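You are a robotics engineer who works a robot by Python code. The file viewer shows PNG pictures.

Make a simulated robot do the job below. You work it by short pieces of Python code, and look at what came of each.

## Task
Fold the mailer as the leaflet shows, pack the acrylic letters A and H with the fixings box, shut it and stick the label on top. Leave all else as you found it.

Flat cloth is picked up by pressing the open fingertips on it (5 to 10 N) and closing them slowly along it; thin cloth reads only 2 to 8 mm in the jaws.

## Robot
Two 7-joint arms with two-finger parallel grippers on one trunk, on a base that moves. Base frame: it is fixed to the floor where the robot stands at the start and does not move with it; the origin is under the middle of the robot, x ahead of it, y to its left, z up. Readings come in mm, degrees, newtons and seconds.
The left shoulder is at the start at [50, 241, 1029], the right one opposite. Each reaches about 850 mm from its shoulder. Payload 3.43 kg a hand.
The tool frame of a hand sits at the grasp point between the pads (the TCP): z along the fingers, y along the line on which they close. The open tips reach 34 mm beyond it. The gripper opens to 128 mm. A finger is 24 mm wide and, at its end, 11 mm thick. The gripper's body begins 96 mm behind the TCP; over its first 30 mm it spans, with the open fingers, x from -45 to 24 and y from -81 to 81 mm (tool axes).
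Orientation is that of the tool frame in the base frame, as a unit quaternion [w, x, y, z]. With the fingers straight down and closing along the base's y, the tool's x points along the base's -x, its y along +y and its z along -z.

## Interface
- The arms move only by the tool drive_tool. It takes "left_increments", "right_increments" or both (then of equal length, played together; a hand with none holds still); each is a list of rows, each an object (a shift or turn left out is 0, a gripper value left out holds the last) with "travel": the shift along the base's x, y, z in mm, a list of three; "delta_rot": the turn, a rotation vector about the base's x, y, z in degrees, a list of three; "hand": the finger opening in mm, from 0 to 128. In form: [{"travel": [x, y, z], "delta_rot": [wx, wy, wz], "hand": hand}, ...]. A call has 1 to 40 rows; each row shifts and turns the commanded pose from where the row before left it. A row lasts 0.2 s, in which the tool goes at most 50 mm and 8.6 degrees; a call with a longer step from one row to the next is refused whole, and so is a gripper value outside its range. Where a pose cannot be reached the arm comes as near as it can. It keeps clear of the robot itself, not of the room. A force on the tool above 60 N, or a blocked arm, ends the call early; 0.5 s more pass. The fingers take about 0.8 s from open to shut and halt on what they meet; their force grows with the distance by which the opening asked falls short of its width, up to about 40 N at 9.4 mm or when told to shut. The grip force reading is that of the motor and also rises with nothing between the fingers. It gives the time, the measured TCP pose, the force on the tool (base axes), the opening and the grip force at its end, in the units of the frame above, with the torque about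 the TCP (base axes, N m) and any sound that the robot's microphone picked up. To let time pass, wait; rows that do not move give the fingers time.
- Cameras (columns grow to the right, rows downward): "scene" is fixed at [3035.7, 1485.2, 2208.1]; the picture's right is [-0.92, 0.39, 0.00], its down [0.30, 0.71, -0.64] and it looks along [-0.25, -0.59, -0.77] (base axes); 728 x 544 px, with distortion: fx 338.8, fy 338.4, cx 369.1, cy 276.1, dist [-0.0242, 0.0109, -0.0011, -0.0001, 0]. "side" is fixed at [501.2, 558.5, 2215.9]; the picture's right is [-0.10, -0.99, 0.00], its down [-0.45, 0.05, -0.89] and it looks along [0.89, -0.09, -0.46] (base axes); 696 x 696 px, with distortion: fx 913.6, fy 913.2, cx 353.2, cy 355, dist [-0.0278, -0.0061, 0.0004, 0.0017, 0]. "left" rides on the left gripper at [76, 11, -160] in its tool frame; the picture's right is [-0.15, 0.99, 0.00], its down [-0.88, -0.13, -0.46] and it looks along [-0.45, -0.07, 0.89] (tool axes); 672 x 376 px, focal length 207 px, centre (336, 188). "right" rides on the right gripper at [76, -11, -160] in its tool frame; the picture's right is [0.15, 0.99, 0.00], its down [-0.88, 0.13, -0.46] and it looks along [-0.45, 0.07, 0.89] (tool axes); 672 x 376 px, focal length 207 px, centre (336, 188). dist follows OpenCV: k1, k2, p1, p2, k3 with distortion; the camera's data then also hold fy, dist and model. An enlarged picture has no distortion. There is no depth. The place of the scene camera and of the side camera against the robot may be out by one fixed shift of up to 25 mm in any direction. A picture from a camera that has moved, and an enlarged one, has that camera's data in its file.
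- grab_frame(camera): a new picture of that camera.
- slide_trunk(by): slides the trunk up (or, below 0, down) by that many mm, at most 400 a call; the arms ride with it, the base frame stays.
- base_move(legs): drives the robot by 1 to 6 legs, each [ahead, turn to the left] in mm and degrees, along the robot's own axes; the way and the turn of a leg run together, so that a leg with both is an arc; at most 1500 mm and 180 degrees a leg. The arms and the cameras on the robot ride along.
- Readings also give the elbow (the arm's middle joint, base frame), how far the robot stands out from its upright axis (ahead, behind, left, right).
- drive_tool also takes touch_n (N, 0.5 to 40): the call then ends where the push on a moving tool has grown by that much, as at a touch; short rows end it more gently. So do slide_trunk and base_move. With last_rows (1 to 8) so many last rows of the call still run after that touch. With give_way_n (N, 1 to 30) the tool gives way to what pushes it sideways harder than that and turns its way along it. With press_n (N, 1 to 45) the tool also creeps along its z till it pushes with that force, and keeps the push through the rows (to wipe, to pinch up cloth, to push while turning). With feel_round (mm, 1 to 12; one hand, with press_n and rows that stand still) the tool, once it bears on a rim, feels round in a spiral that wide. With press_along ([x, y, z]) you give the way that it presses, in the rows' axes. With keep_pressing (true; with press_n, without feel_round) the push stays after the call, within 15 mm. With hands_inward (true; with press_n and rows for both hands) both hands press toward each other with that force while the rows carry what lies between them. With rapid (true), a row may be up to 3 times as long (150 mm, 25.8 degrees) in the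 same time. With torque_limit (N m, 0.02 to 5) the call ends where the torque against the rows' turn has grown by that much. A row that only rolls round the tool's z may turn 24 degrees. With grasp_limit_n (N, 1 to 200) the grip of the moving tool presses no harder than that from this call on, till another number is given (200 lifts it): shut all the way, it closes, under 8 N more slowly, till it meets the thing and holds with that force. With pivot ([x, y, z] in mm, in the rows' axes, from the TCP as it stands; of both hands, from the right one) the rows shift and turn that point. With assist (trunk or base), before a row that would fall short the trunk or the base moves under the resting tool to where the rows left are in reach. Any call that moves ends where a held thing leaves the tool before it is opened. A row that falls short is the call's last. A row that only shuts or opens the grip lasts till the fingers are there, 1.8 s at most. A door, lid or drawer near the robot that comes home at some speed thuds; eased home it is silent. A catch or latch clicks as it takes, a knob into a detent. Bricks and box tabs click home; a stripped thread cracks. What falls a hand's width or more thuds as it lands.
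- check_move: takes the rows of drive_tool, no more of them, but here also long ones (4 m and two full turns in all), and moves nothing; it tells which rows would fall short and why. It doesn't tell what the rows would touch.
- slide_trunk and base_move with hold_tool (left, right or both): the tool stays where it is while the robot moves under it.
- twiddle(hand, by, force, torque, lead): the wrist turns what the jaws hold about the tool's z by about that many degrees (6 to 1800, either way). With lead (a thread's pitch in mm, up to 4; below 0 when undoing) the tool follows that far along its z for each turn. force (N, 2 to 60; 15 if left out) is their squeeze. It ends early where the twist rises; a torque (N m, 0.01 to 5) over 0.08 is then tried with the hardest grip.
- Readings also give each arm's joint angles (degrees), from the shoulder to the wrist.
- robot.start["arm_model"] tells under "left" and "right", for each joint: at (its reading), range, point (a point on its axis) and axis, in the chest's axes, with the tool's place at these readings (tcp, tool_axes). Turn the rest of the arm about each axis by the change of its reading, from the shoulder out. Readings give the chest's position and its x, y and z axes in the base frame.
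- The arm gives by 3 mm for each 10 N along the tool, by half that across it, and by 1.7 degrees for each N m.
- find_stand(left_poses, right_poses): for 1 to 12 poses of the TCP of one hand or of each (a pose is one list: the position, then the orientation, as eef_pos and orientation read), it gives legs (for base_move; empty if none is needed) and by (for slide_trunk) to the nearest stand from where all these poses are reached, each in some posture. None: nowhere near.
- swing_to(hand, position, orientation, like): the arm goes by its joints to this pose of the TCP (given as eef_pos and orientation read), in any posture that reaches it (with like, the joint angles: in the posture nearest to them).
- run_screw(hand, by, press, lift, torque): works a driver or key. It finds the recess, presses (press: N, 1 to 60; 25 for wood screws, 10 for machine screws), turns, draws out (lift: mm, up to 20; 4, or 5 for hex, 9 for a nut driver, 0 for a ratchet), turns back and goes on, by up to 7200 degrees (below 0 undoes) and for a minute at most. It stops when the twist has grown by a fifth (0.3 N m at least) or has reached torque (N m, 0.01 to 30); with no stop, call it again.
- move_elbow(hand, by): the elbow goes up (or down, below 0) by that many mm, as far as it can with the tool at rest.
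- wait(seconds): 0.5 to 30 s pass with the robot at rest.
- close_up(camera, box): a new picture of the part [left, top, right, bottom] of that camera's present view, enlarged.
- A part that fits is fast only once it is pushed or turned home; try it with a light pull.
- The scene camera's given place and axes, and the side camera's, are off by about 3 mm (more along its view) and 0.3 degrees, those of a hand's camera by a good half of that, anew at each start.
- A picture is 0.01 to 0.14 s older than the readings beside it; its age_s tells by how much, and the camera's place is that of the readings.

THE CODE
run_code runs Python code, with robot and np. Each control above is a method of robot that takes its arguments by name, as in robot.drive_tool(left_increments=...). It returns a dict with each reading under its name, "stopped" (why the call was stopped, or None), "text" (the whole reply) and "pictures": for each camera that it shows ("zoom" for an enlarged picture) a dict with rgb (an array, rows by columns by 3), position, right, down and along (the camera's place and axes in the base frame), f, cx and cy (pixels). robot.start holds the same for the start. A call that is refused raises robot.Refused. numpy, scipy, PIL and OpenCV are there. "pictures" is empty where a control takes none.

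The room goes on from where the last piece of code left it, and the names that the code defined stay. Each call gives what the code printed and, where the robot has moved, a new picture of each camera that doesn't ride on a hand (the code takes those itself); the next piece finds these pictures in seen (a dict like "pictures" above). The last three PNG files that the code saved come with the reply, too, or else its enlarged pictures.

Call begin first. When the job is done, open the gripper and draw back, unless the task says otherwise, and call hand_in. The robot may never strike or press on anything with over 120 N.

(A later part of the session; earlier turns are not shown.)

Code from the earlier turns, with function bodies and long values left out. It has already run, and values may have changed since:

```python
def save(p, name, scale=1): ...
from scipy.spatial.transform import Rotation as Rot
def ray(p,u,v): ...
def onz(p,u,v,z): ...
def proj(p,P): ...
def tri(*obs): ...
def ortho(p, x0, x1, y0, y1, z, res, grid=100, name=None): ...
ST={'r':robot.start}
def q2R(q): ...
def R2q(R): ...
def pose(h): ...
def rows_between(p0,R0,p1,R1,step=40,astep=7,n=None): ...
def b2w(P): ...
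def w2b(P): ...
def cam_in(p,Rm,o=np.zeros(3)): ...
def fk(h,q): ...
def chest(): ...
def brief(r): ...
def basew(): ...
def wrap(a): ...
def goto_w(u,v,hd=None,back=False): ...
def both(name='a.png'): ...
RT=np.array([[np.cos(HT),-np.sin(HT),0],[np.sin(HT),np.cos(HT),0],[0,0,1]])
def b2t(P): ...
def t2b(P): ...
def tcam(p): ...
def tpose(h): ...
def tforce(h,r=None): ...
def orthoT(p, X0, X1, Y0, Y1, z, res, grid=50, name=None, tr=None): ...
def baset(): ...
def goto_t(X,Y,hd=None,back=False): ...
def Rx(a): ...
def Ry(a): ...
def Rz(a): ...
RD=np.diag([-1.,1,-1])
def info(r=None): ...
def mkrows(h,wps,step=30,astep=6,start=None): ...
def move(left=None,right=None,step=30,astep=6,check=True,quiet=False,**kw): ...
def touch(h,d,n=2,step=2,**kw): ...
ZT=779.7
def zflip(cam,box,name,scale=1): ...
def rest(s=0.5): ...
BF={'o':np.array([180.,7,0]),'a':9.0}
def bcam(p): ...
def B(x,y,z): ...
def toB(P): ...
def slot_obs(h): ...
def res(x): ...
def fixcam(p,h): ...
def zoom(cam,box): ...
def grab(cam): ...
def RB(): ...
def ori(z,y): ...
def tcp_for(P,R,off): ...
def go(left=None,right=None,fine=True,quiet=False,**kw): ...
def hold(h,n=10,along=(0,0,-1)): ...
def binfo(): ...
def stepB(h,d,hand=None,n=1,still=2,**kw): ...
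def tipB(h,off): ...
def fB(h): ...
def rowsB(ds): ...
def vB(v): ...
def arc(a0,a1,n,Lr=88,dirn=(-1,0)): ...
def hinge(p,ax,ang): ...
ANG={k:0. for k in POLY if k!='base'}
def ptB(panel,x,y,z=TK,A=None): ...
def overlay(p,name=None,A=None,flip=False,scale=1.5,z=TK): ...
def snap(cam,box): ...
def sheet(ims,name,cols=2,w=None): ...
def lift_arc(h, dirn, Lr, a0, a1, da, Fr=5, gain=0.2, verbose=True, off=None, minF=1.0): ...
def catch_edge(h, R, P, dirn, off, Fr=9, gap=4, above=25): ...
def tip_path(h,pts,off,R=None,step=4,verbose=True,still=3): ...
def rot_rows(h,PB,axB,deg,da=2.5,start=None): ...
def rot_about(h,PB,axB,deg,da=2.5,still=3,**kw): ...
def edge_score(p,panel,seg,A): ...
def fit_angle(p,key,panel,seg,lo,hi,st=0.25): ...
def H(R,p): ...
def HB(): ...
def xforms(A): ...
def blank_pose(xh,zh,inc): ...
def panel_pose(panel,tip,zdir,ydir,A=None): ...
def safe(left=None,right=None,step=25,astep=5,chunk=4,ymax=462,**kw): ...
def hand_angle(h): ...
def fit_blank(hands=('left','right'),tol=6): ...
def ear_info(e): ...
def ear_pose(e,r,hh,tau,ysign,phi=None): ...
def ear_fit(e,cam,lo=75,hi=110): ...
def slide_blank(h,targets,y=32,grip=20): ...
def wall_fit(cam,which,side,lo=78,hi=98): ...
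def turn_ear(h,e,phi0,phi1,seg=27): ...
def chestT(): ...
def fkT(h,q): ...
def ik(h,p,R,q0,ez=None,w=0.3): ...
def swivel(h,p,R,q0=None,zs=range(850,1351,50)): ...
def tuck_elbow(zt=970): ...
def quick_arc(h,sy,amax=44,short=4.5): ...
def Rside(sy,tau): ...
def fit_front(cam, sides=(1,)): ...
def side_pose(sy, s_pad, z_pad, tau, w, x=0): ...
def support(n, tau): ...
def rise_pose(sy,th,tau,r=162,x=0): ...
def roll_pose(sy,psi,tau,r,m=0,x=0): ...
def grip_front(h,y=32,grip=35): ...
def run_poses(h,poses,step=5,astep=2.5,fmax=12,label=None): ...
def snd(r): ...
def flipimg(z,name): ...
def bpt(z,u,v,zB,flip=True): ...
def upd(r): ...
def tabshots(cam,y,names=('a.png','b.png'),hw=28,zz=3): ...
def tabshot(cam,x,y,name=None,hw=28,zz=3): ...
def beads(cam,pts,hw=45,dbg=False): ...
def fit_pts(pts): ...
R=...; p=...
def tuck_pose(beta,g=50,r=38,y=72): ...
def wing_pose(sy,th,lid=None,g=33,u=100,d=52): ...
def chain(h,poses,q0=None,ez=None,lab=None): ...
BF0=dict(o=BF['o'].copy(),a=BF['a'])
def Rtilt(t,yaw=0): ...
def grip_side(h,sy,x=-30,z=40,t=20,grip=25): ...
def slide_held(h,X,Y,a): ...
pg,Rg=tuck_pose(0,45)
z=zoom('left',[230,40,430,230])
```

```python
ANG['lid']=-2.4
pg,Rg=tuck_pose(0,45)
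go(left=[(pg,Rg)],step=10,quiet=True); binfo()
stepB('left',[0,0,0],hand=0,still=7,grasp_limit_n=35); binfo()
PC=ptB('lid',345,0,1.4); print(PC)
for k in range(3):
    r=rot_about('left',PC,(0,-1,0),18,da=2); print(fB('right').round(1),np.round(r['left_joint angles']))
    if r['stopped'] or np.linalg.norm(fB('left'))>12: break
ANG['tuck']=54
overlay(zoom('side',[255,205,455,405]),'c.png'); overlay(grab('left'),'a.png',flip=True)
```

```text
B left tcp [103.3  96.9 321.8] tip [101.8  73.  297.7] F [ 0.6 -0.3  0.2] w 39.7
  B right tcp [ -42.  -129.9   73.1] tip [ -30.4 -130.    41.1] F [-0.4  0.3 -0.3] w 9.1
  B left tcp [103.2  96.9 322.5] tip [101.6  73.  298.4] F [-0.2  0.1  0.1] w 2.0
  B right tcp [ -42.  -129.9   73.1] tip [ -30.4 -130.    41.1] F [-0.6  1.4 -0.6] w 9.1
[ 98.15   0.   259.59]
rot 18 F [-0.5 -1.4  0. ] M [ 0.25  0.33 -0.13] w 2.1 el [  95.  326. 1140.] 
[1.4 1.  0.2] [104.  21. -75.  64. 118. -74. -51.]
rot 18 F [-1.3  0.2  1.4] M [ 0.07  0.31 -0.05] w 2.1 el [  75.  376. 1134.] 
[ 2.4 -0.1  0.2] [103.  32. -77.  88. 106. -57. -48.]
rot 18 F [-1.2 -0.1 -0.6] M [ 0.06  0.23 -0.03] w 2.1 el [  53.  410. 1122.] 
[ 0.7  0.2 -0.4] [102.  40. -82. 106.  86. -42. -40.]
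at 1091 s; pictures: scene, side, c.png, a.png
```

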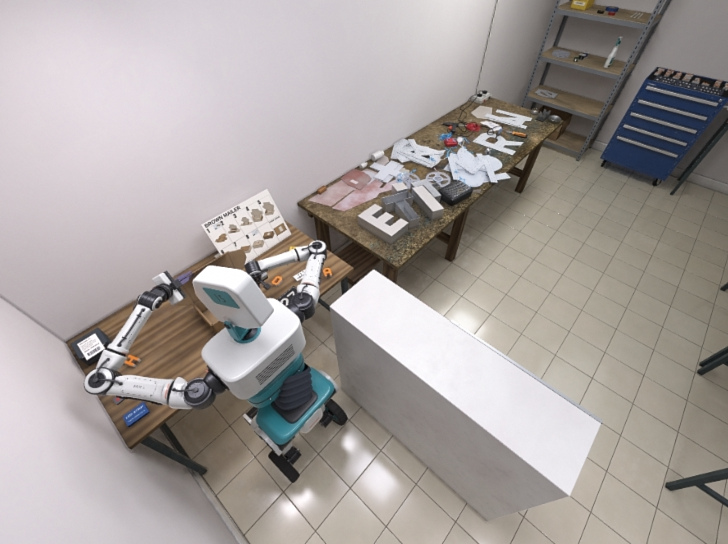

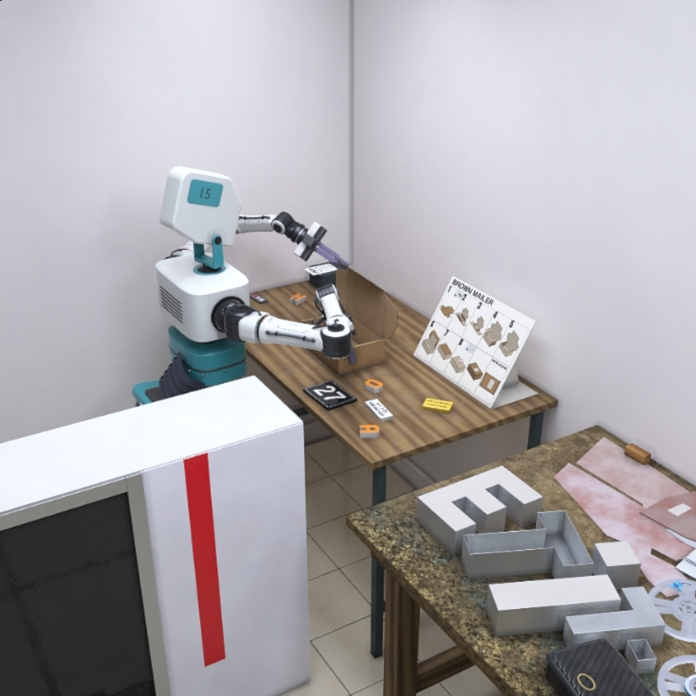

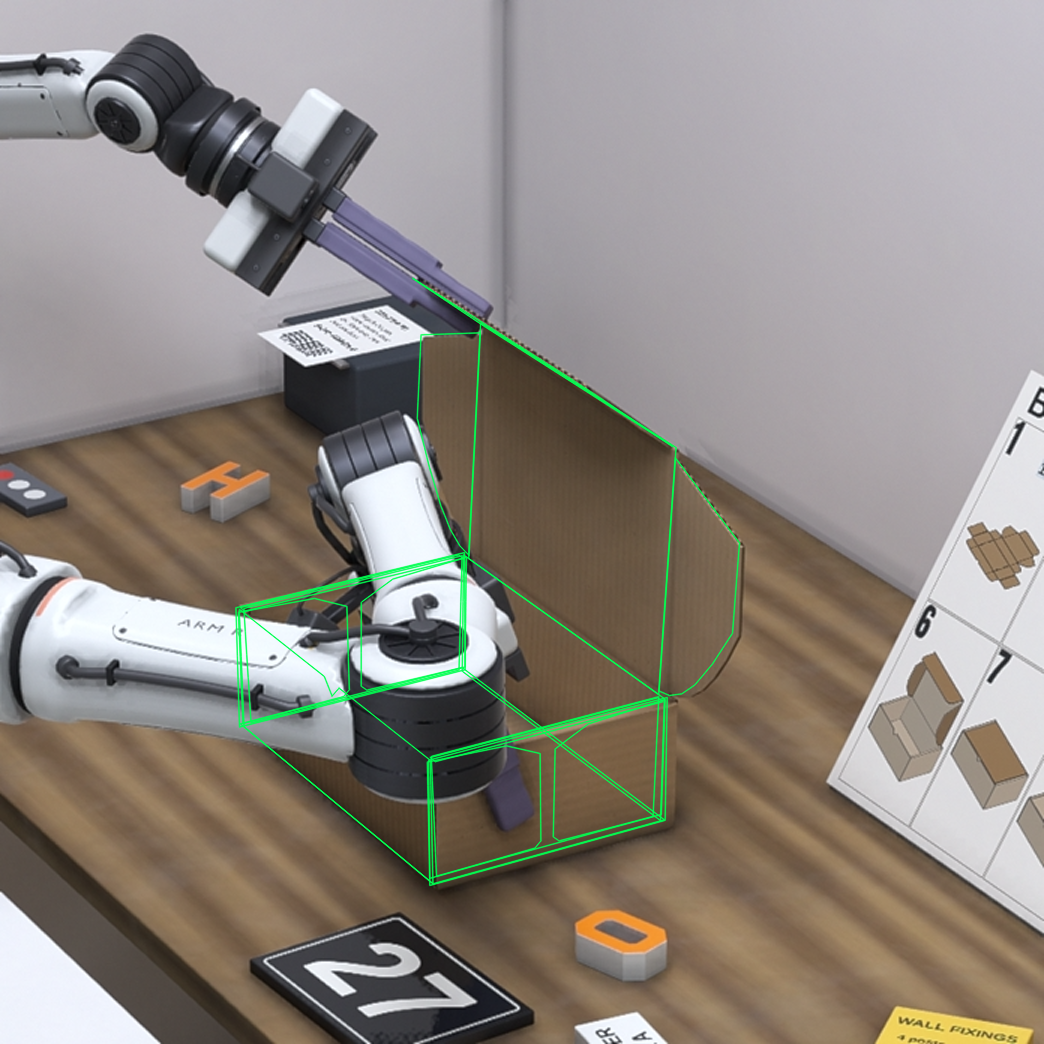

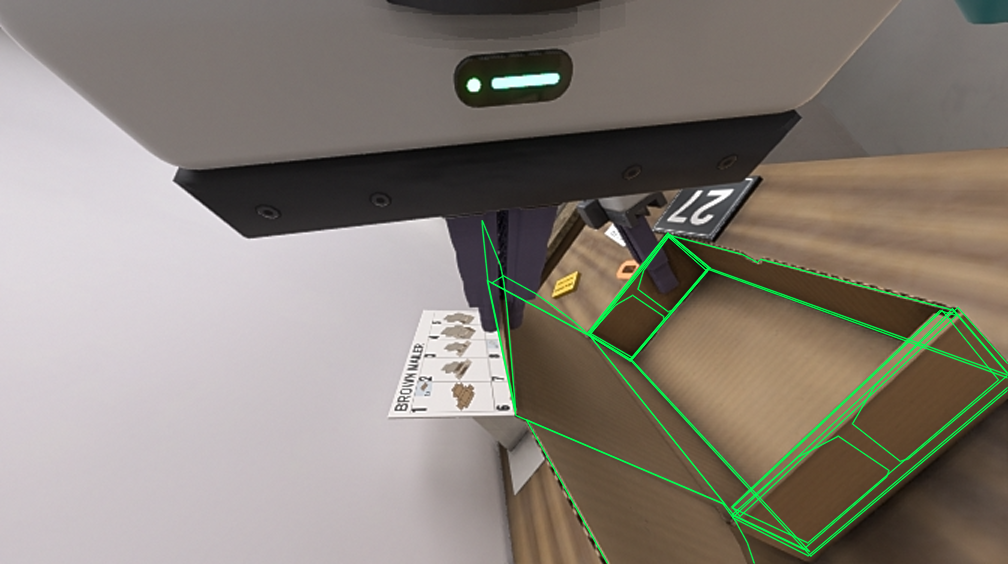

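```python
for k in range(3):
    r=rot_about('left',PC,(0,-1,0),16,da=2); print(fB('right').round(1),np.round(r['left_joint angles']))
    if r['stopped'] or np.linalg.norm(fB('left'))>12 or b2t(r['left_elbow'])[1]>460: break
ANG['tuck']=102
overlay(zoom('side',[255,205,455,405]),'c.png'); overlay(grab('left'),'a.png',flip=True)
for k in range(3):
    r=rot_about('left',PC,(0,-1,0),-11,da=2); print(fB('right').round(1),np.round(r['left_joint angles']))
```

```text
rot 16 F [-1.6 -0.3  1.6] M [-0.01  0.25 -0.03] w 2.1 el [  40.  430. 1092.] 
[1.5 1.5 0.6] [ 95.  44. -83. 117.  54. -34. -27.]
rot 16 F [-1.5 -0.4  0.7] M [-0.07  0.22  0.03] w 2.1 el [  37.  434. 1025.] 
[1.1 0.4 0.2] [ 79.  45. -77. 123.  22. -32. -21.]
rot 16 F [-0.6 -0.4  2.5] M [-0.03  0.06 -0.03] w 2.0 el [ 20. 424. 952.] 
[ 1.1  0.4 -0.2] [ 60.  43. -68. 121.  -8. -25. -20.]
rot -11 F [-1.4 -0.9 -0.1] M [0.04 0.19 0.01] w 2.0 el [  32.  433. 1005.] 
[0.8 0.4 0. ] [ 73.  45. -74. 123.  12. -31. -20.]
rot -11 F [-0.9 -1.2 -0.3] M [0.01 0.13 0.17] w 2.0 el [  39.  431. 1059.] 
[-0.6  1.3 -0.2] [ 87.  45. -80. 121.  33. -33. -21.]
rot -11 F [-0.8 -0.1  0. ] M [0.01 0.03 0.21] w 2.0 el [  43.  429. 1093.] 
[0.4 0.1 0.2] [ 97.  44. -84. 117.  55. -34. -26.]
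at 1104 s; pictures: scene, side, c.png, a.png
```

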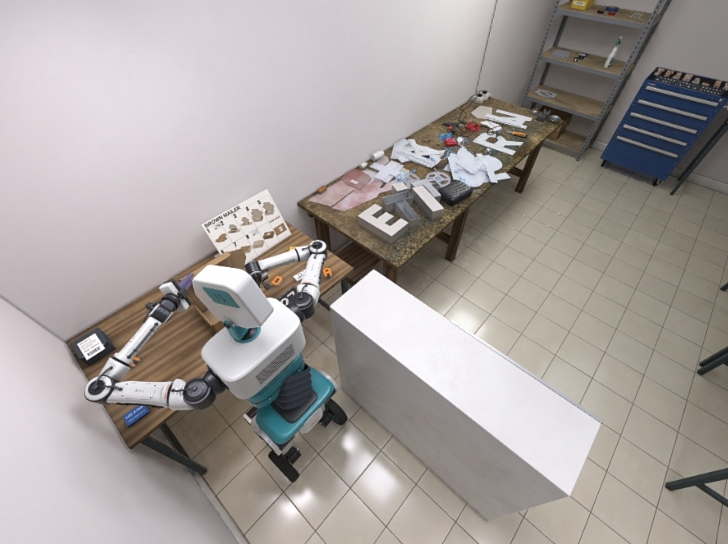

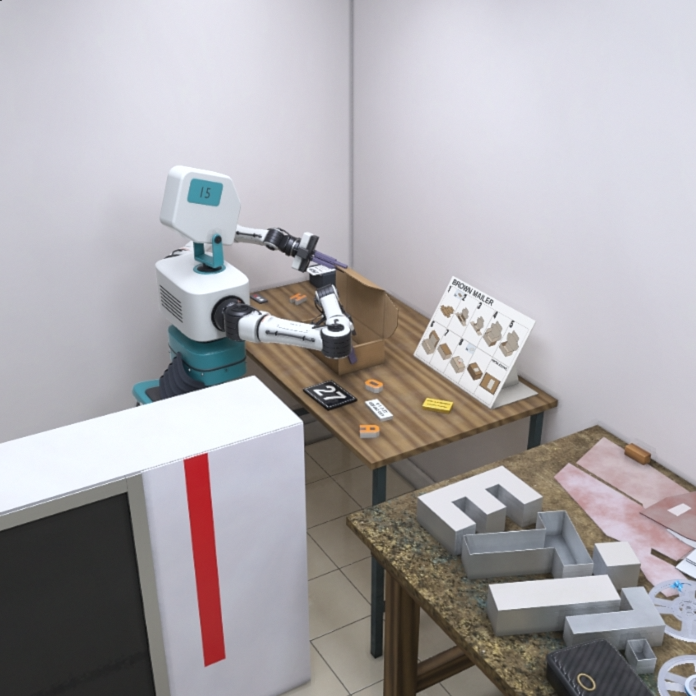

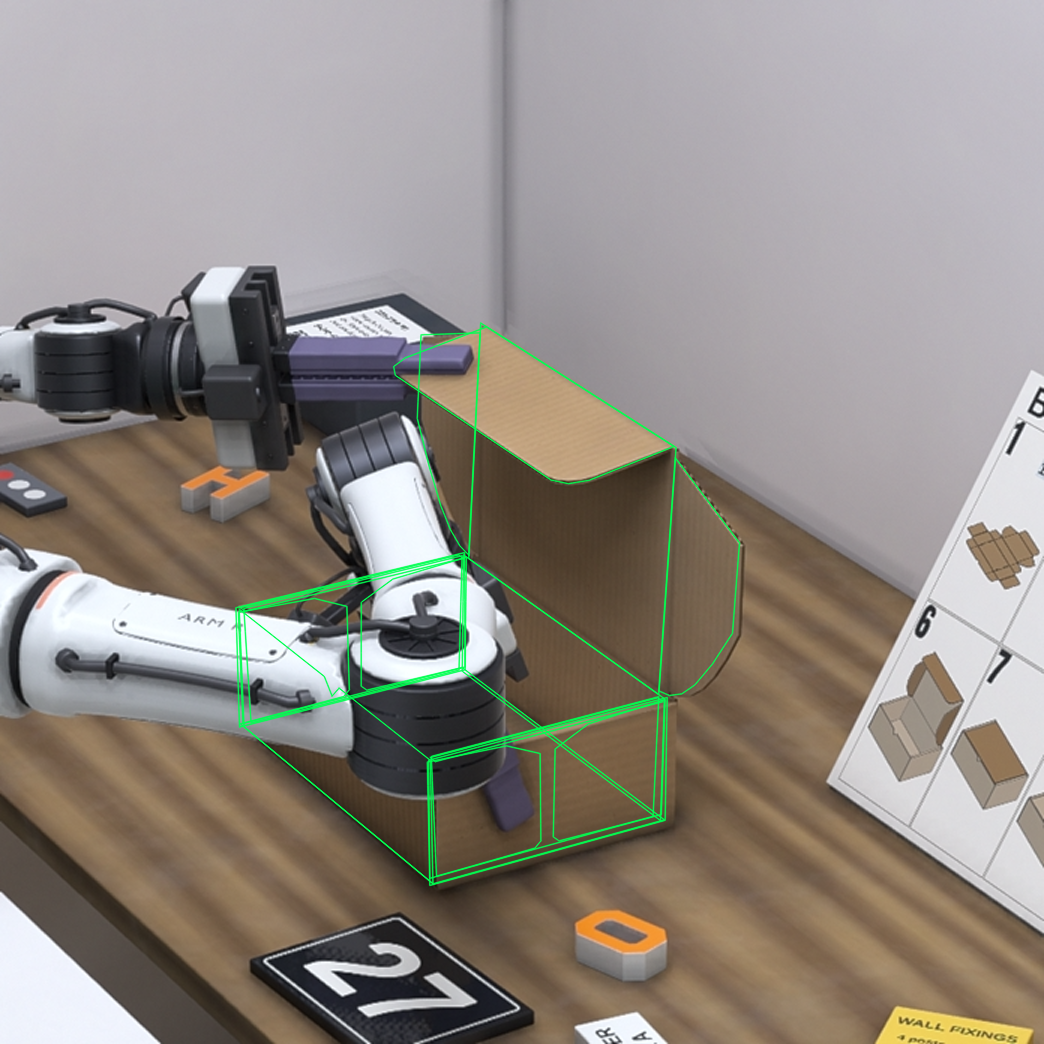

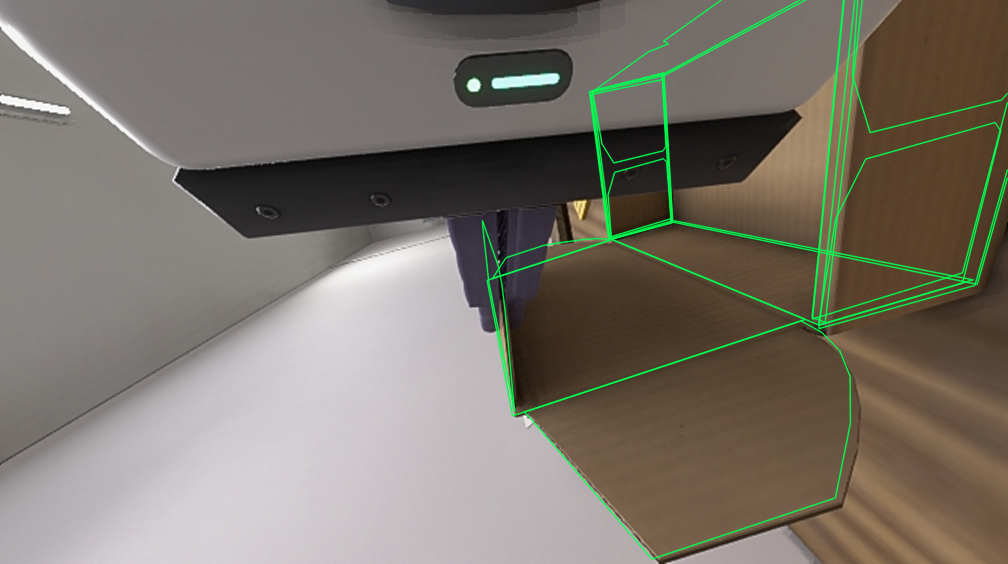

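```python
stepB('left',[0,0,0],hand=36,still=5)
ANG['tuck']=68
p,R=tpose('left'); safe(left=[(p+RB()@[0,70,0],R)],step=15)
z=zoom('left',[230,60,480,260]); print(fit_angle(z,'tuck','tuck',[(350,117.5),(405,117.5)],55,85)); overlay(z,'a.png',flip=True)
BFs=dict(o=BF['o'].copy(),a=BF['a']); BF['o']=np.array([255,-25,0.]); BF['a']=0
pL,RLw=wing_pose(1,0); BF.update(BFs)
preL=pL-RLw[:,2]*60+[0,25,0]
safe(left=[(np.array([280,190,ZT+320.]),Rz(-90)@Ry(-40)@RD if False else RLw,36),(preL+[-10,30,0],RLw,36)]); info()
```

```text
t=1107.7 stop=None
 left: tcp=[ 305.5   55.9 1066.8] z=[ 0.64 -0.71 -0.29] y=[ 0.41 -0.    0.91] F=[ 0.8 -0.8  0.5] w=36.0 ff=0.1 el=[  -9.  473. 1104.] q=[102, 56, -90, 118, 72, -26, -42]
 right: tcp=[ 222.9 -240.   852.9] z=[ 0.34  0.   -0.94] y=[0. 1. 0.] F=[-0.4 -0.  -1.4] w=9.1 ff=25.5 el=[  18. -513. 1065.] q=[90, 60, -89, 127, -107, 84, -110]
Traceback (most recent call last):
  File "code126", line 3, in <module>
    p,R=tpose('left'); safe(left=[(p+RB()@[0,70,0],R)],step=15)
                       ~~~~^^^^^^^^^^^^^^^^^^^^^^^^^^^^^^^^^^^^
  File "code47", line 16, in safe
    if y>ymax and y>last+1: info(); raise RuntimeError('left elbow near the wall')
                                    ^^^^^^^^^^^^^^^^^^^^^^^^^^^^^^^^^^^^^^^^^^^^^^
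RuntimeError: left elbow near the wall
at 1108 s; pictures: scene, side
```

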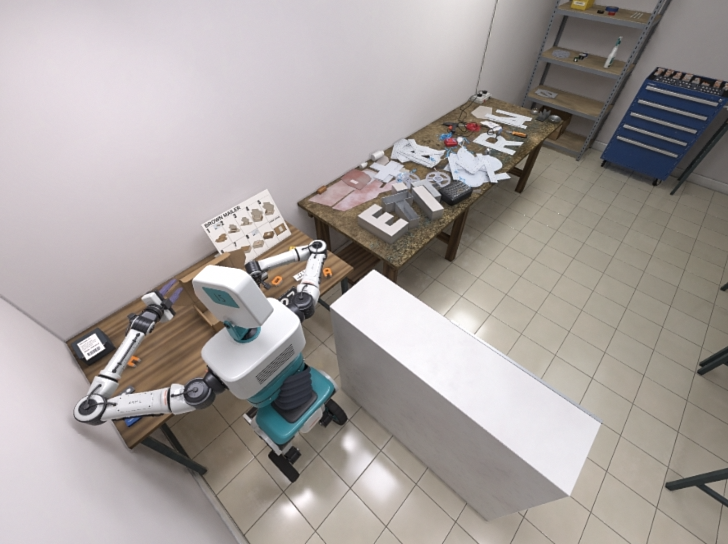

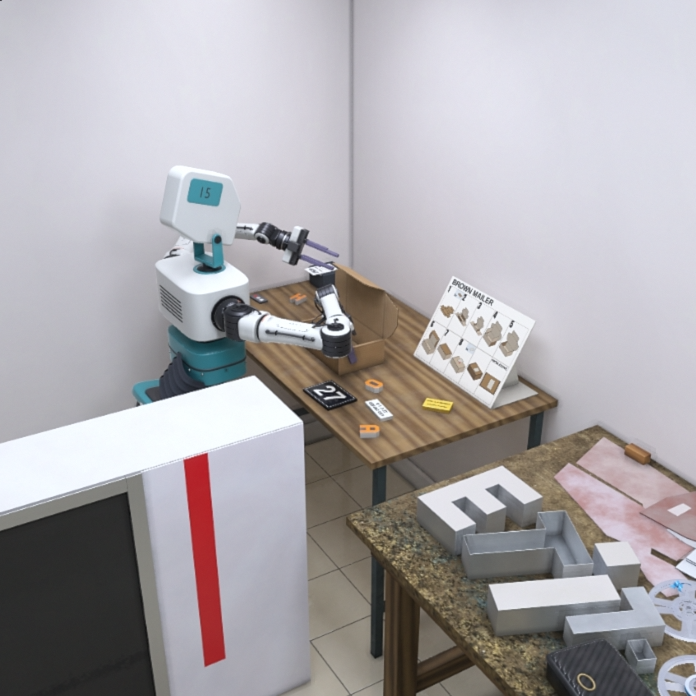

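```python
p,R=tpose('left'); tip=p+R[:,2]*34
z=zoom('left',[230,60,480,260]); print(fit_angle(z,'tuck','tuck',[(350,117.5),(405,117.5)],55,85)); overlay(z,'a.png',flip=True)
BFs=dict(o=BF['o'].copy(),a=BF['a']); BF['o']=np.array([255,-25,0.]); BF['a']=0
pL,RLw=wing_pose(1,0); BF.update(BFs)
safe(left=[(tcp_for(tip+[0,5,25],RLw,[0,0,34]),RLw,36)],ymax=478); info()
preL=pL-RLw[:,2]*60+[0,25,0]
safe(left=[(preL+[0,10,10],RLw,36)]); info()
```

```text
(55.5, 10.8)
t=1112.8 stop=None
 left: tcp=[ 331.1   54.3 1109.5] z=[-0.05 -0.55 -0.84] y=[ 1.    0.   -0.06] F=[-0.5 -0.2 -0.1] w=36.0 ff=0.0 el=[  91.  294. 1189.] q=[114, 16, -86, 43, 130, -98, -53]
 right: tcp=[ 222.8 -239.8  853. ] z=[ 0.34  0.   -0.94] y=[-0.  1.  0.] F=[ 0.3 -0.6 -2. ] w=9.1 ff=25.2 el=[  18. -514. 1066.] q=[90, 60, -88, 127, -107, 84, -110]
t=1115.6 stop=None
 left: tcp=[ 353.4  235.5 1057.9] z=[-0.05 -0.55 -0.84] y=[ 1.    0.   -0.06] F=[-0.7 -0.4  0.3] w=36.0 ff=0.0 el=[  81.  347. 1158.] q=[108, 26, -87, 29, 123, -109, -76]
 right: tcp=[ 222.9 -240.   853. ] z=[ 0.34  0.   -0.94] y=[0. 1. 0.] F=[-0.2 -0.9 -1.4] w=9.1 ff=24.8 el=[  19. -515. 1068.] q=[90, 60, -88, 127, -107, 84, -110]
at 1116 s; pictures: scene, side, a.png
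```

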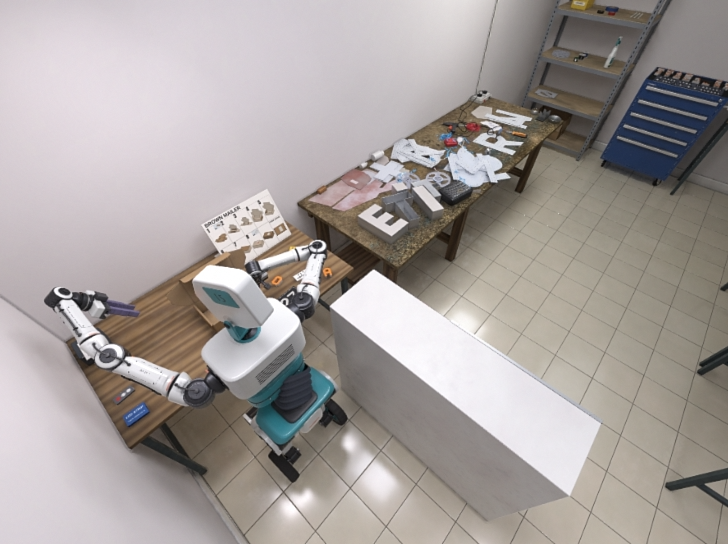

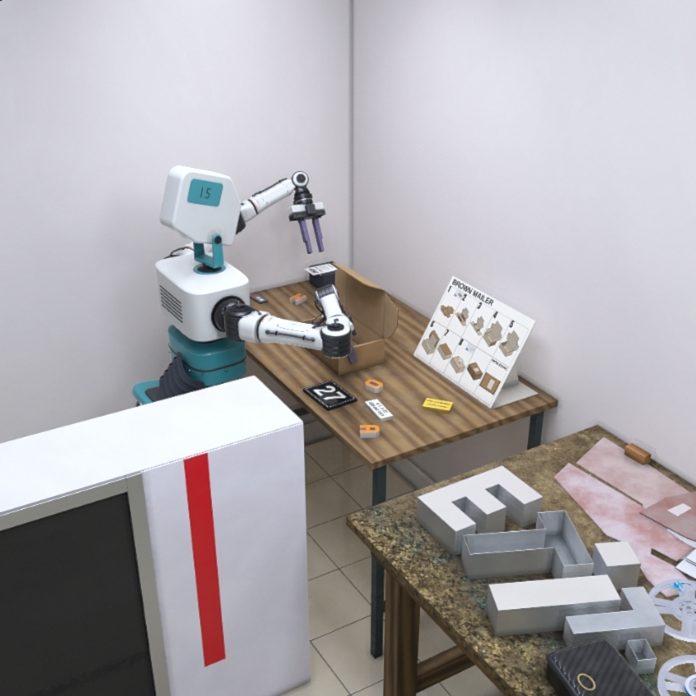

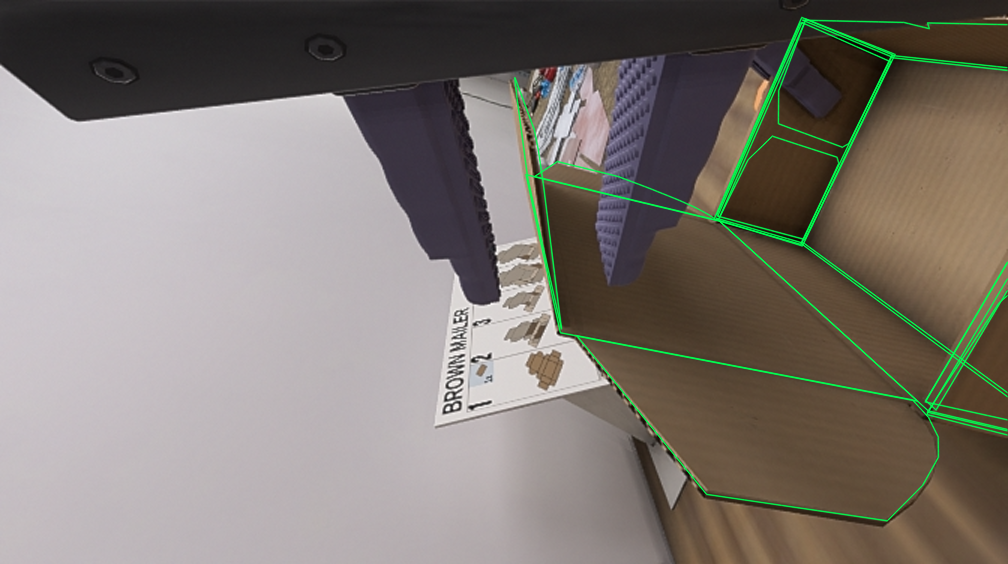

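```python
slide_held('right',255,-25,0)
stepB('right',[0,0,0],hand=36,still=5); stepB('right',[-25,0,75],n=4)
pR,RRw=wing_pose(-1,0); preR=pR-RRw[:,2]*55+[0,-15,0]
safe(right=[(np.array([210,-290,ZT+250.]),Rz(-45)@RD,36),(preR+[-60,-15,10],RRw,36),(preR,RRw,36)])
pL,RLw=wing_pose(1,0); preL=pL-RLw[:,2]*55+[0,15,0]
safe(left=[(preL,RLw,36)]); info()
overlay(zoom('left',[210,20,450,230]),'a.png',flip=True); overlay(zoom('right',[210,20,450,230]),'b.png',flip=True); overlay(zoom('side',[235,205,435,405]),'c.png')
```

```text
{'o': array([253.85, -24.92,   0.  ]), 'a': np.float64(0.0905898080891276)} [ 0.4 -0.3 -1.2]
t=1131.9 stop=None
 left: tcp=[ 353.2  214.4 1043.9] z=[-0.05 -0.55 -0.84] y=[ 1.    0.   -0.05] F=[-0.2 -0.5 -0.2] w=36.0 ff=0.1 el=[  80.  360. 1149.] q=[107, 28, -88, 37, 126, -104, -72]
 right: tcp=[ 352.8 -261.2 1044.6] z=[-0.05  0.55 -0.84] y=[ 1.   -0.   -0.07] F=[-0.2 -0.6 -0.7] w=36.0 ff=0.0 el=[  81. -433. 1148.] q=[110, 39, -93, 48, -51, 101, -68]
at 1132 s; pictures: scene, side, a.png, b.png, c.png
```

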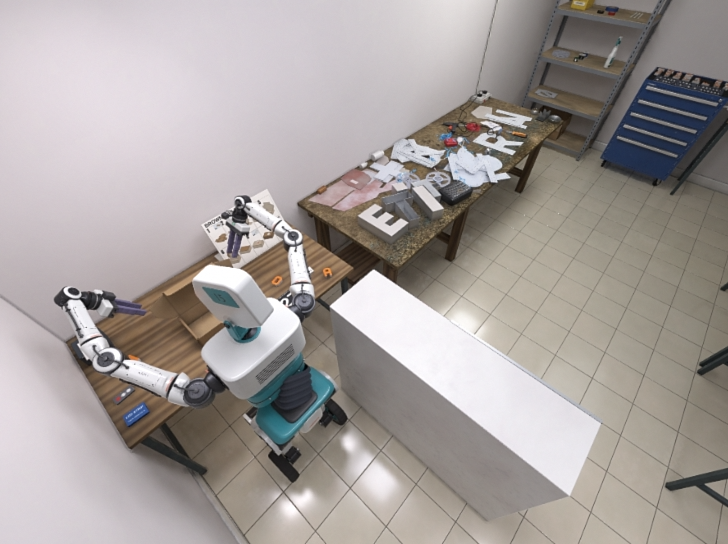

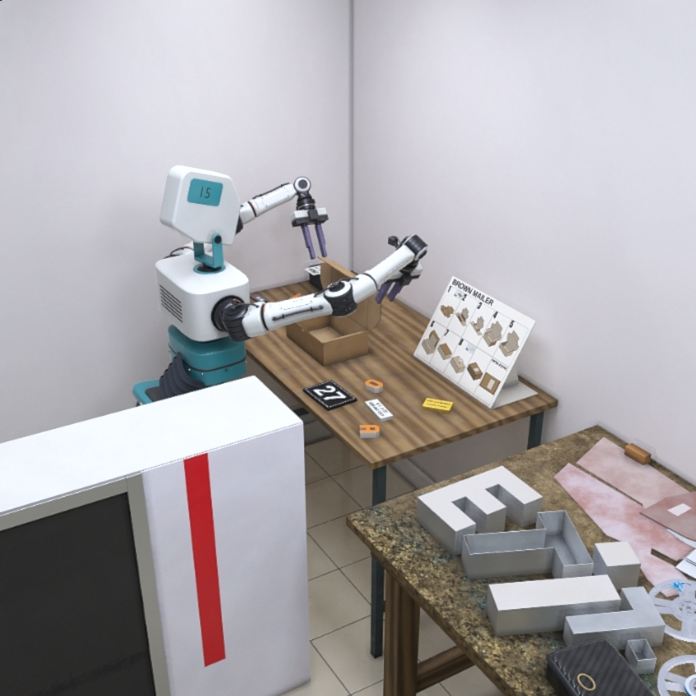

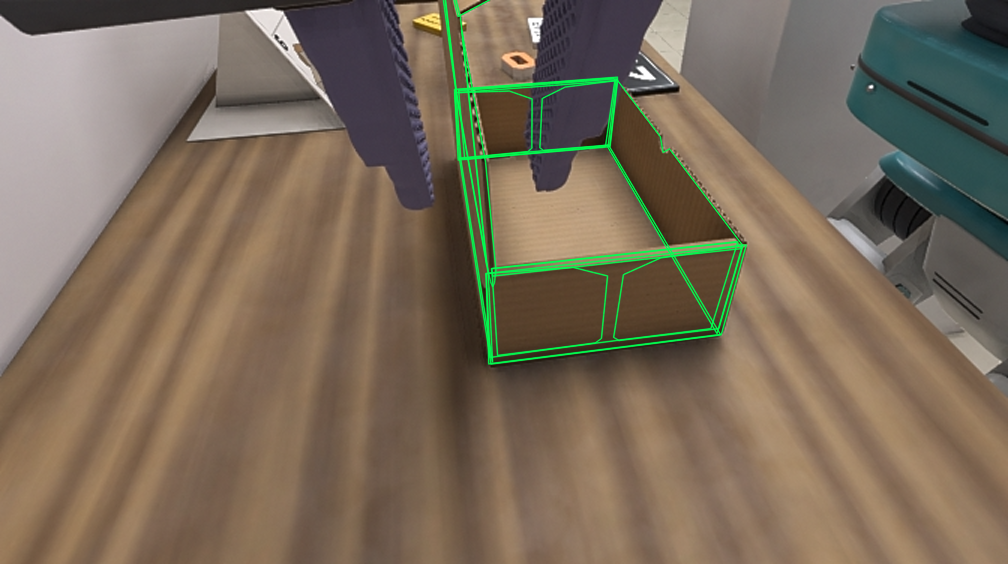

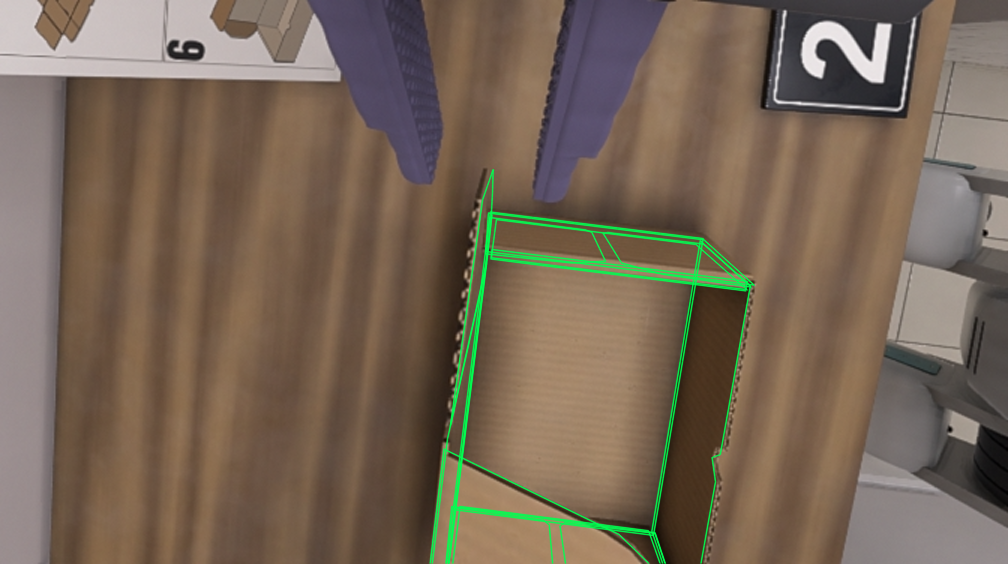

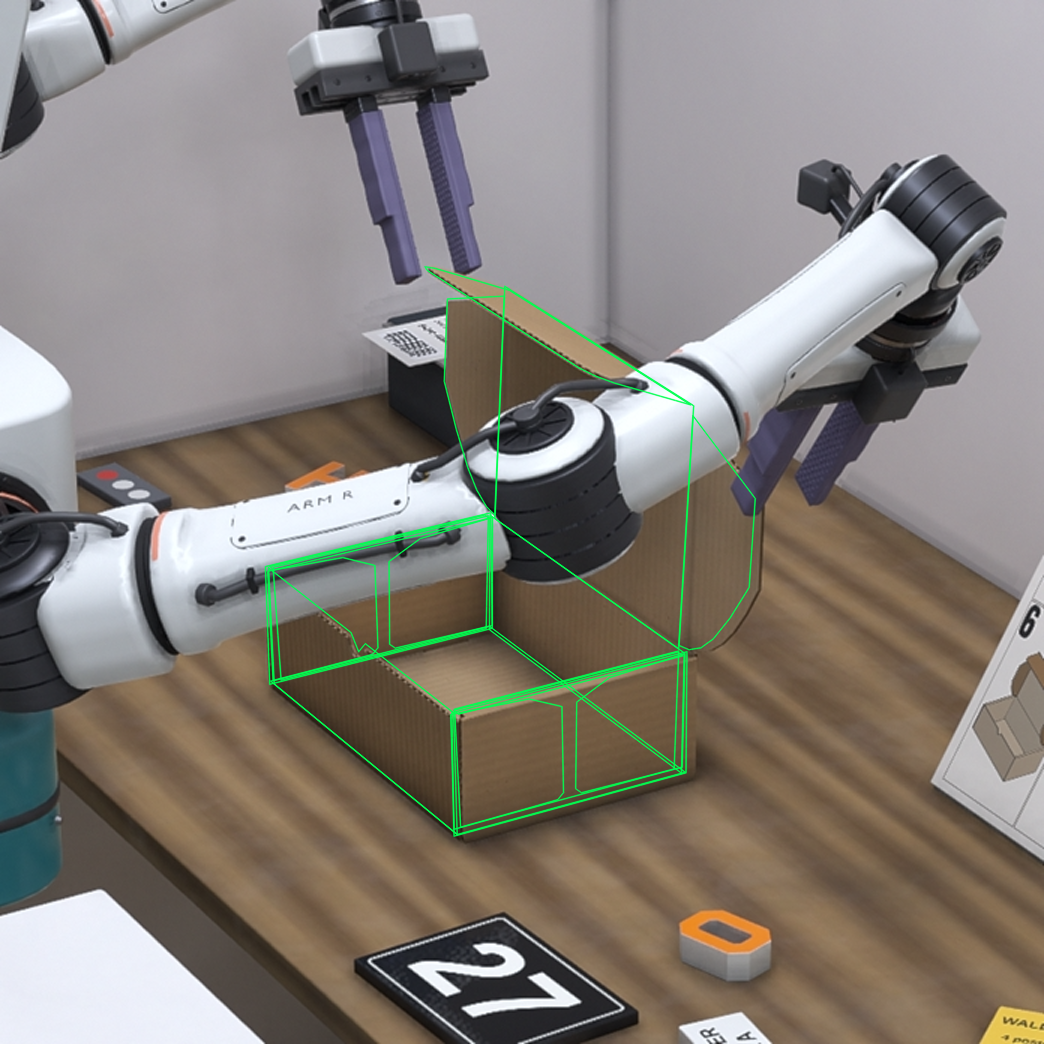

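```python
go(left=[(pL,RLw)],right=[(pR,RRw)],step=8,quiet=True); binfo()
r=upd(robot.drive_tool(left_increments=[{'travel':[0,0,0],'hand':0}]+[{'travel':[0,0,0]}]*7,right_increments=[{'travel':[0,0,0],'hand':0}]+[{'travel':[0,0,0]}]*7,grasp_limit_n=30)); binfo()
def two_arc(s0,s1,da=2.0,still=3,hands=('left','right')):
    s0=np.array(s0,float); s1=np.array(s1,float); n=int(np.ceil(np.abs(s1-s0).max()/da)); a={}
    for h in hands:
        sy=1 if h=='left' else -1; rows=[]; p,R=wing_pose(sy,*s0)
        for i in range(1,n+1):
            p1,R1=wing_pose(sy,*(s0+(s1-s0)*i/n))
            rows.append({'travel':[float(x) for x in RT@(p1-p)],'delta_rot':[float(x) for x in RT@Rot.from_matrix(R1@R.T).as_rotvec(degrees=True)]}); p,R=p1,R1
        a[h+'_increments']=rows+[{'travel':[0,0,0]}]*still
    t=robot.check_move(**a)['text']
    if not t.startswith('every'): print(t); raise RuntimeError('reach')
    r=upd(robot.drive_tool(**a)); s=f'{s1}'
    for h in hands:
        sy=1 if h=='left' else -1
        s+=f" | {h[0]} err {((tpose(h)[0]-wing_pose(sy,*s1)[0])@RB()).round(1)} F {fB(h).round(1)} M {(np.array(r[h+'_torque'])@RT@RB()).round(2)}"
    print(s,'el',b2t(r['left_elbow']).round(),r['stopped'] or '')
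    return not(r['stopped'] or max(np.linalg.norm(fB(h)) for h in hands)>14 or b2t(r['left_elbow'])[1]>465)
LID=ANG['lid']; th=0
for t1 in (12,28,44):
    ok=two_arc((th,LID),(t1,LID)); th=t1
    if not ok: break
ANG['wL']=ANG['wR']=th
overlay(grab('left'),'a.png',flip=True); overlay(grab('right'),'b.png',flip=True); overlay(zoom('side',[235,205,435,405]),'c.png')
```

```text
B left tcp [ 94.8 193.1 216.5] tip [ 93.  174.7 188. ] F [-0.2  0.3 -1. ] w 36.0
  B right tcp [  96.3 -192.2  217.2] tip [  94.8 -173.6  188.7] F [-0.4  0.7 -0.6] w 36.0
  B left tcp [ 95.3 193.2 216.1] tip [ 93.7 174.7 187.6] F [ 0.3  0.1 -0.4] w 2.1
  B right tcp [  96.5 -192.3  217.2] tip [  95.  -173.7  188.7] F [0.5 0.1 0. ] w 2.1
[12.  -2.4] | l err [-1.   0.6 -0.1] F [-0.3 -0.5  0.8] M [ 0.06  0.03 -0.15] | r err [0.5 0.5 0.5] F [-0.7 -0.4 -0.5] M [-0.11 -0.02  0.08] el [  50.  409. 1132.] 
[28.  -2.4] | l err [-0.4 -0.2 -1.2] F [ 0.4 -0.5  0.9] M [ 0.07  0.02 -0.15] | r err [0.1 0.7 0.4] F [-0.1 -0.9  0.9] M [-0.03 -0.02  0.07] el [  25.  436. 1138.] 
[44.  -2.4] | l err [ 0.6 -0.6 -0.7] F [ 1.  -1.   2.2] M [ 0.11 -0.04 -0.13] | r err [ 0.2 -0.1  0.2] F [ 0.2 -0.5  1.6] M [ 0.13 -0.17  0.12] el [   5.  444. 1155.]
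at 1145 s; pictures: scene, side, a.png, b.png, c.png
```

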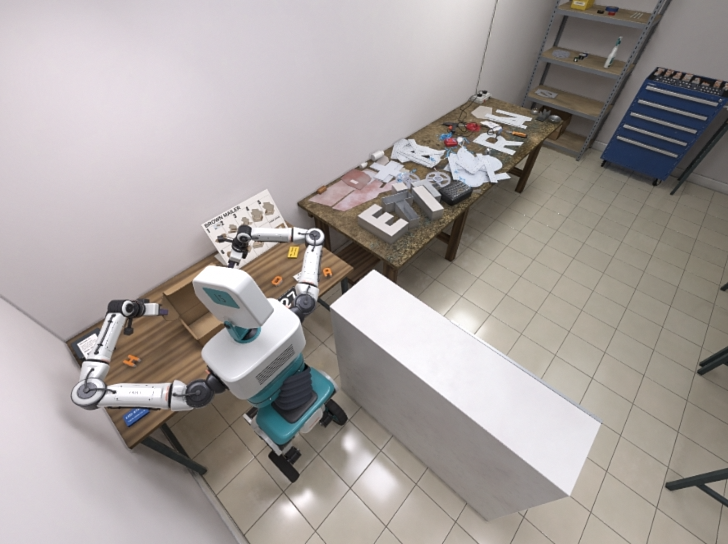

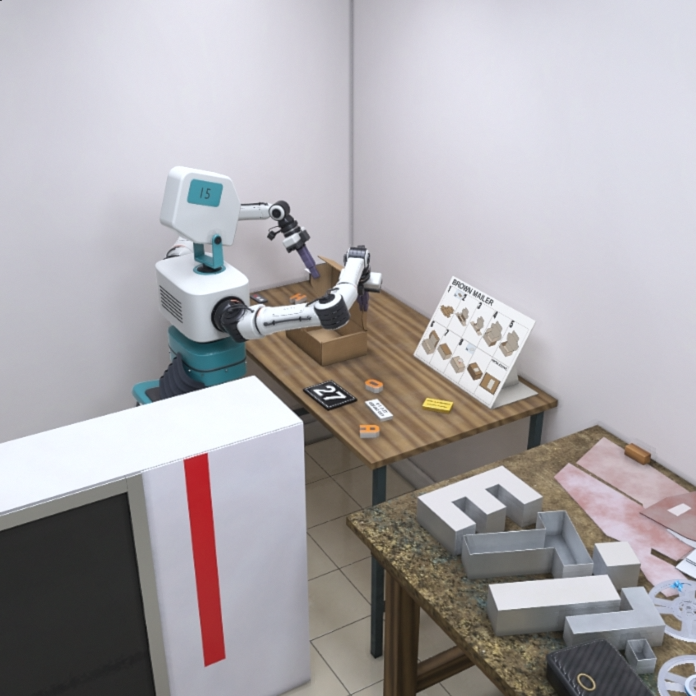

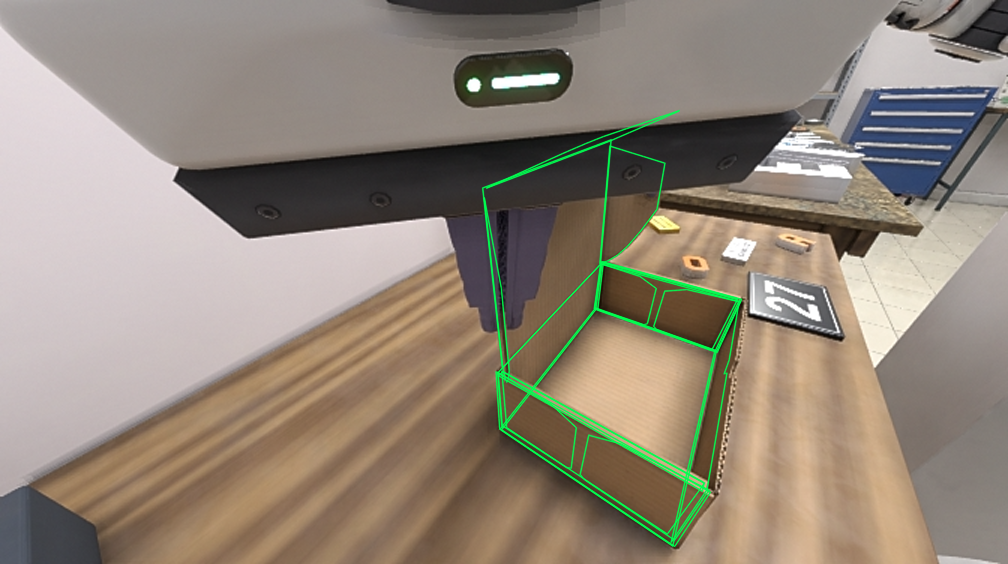

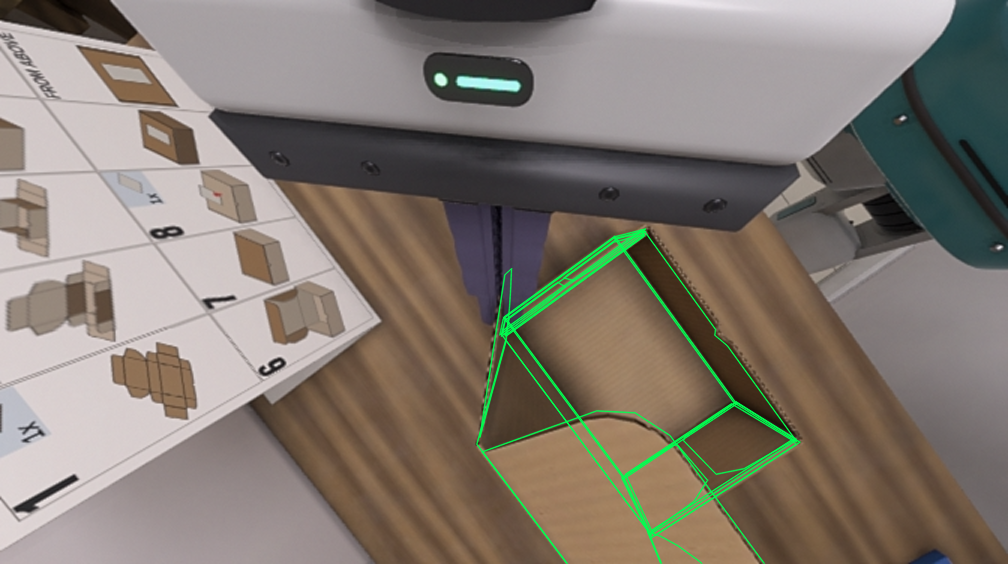

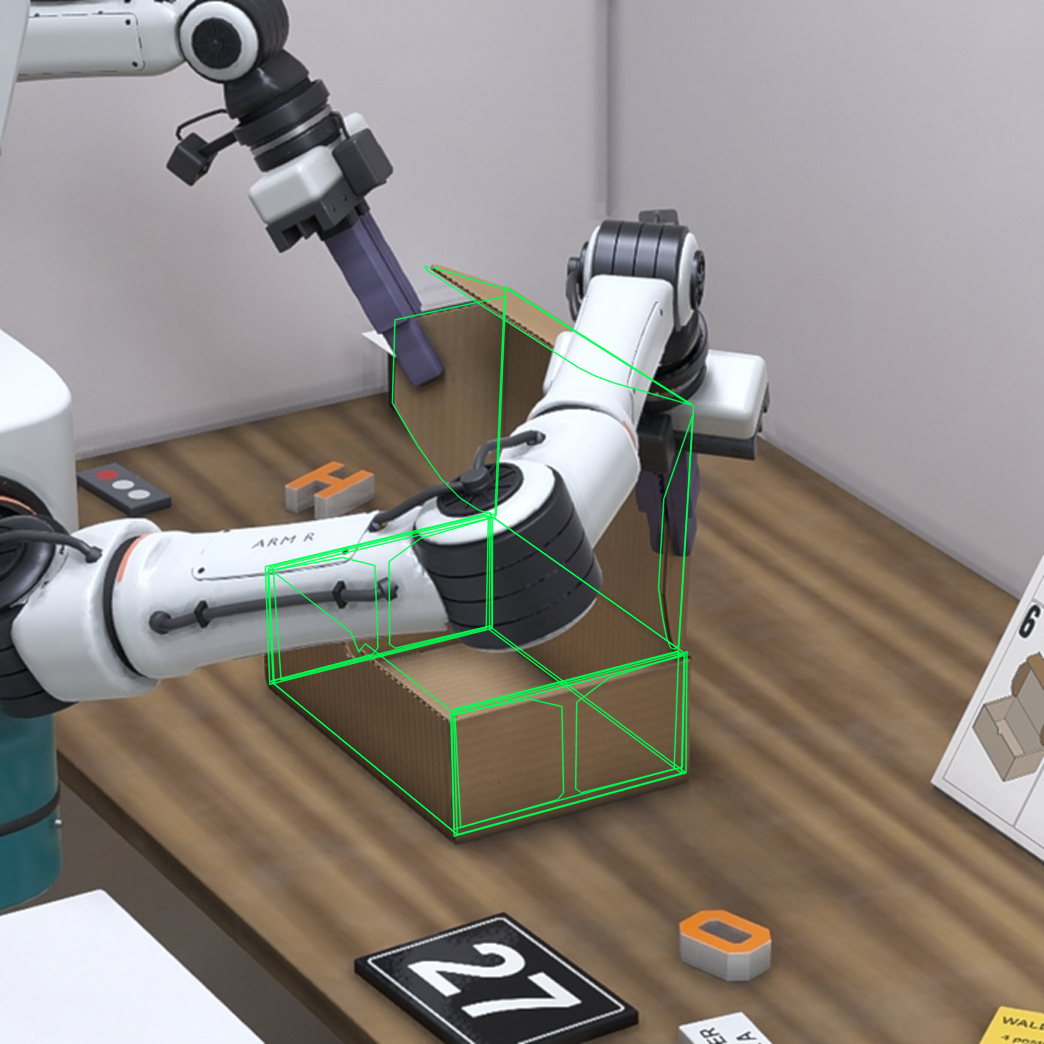

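```python
for t1 in (60,76,93):
    ok=two_arc((th,LID),(t1,LID)); th=t1
    if not ok: break
ANG['wL']=ANG['wR']=th
overlay(grab('left'),'a.png',flip=True); overlay(grab('right'),'b.png',flip=True); overlay(zoom('side',[235,205,435,405]),'c.png')
```

```text
[60.  -2.4] | l err [ 0.5 -0.  -0.8] F [-0.3  0.   0.7] M [ 0.02  0.02 -0.1 ] | r err [1.3 0.2 0.3] F [-0.6  0.1 -0.8] M [-0.01 -0.    0.06] el [   9.  432. 1181.] 
[76.  -2.4] | l err [ 0.3 -0.4  0.3] F [-0.5  0.2  3.3] M [-0.01 -0.05 -0.06] | r err [ 0.7 -0.2  0.6] F [-1.   0.1 -0.5] M [ 0.01 -0.05  0.09] el [  20.  406. 1201.] 
[93.  -2.4] | l err [ 1.3 -0.8  0.9] F [0.7 0.2 0. ] M [ 0.01 -0.04 -0.2 ] | r err [ 1.7 -0.8 -0.5] F [0.4 1.4 1. ] M [-0.05  0.02  0.15] el [  37.  357. 1231.]
at 1152 s; pictures: scene, side, a.png, b.png, c.png
```

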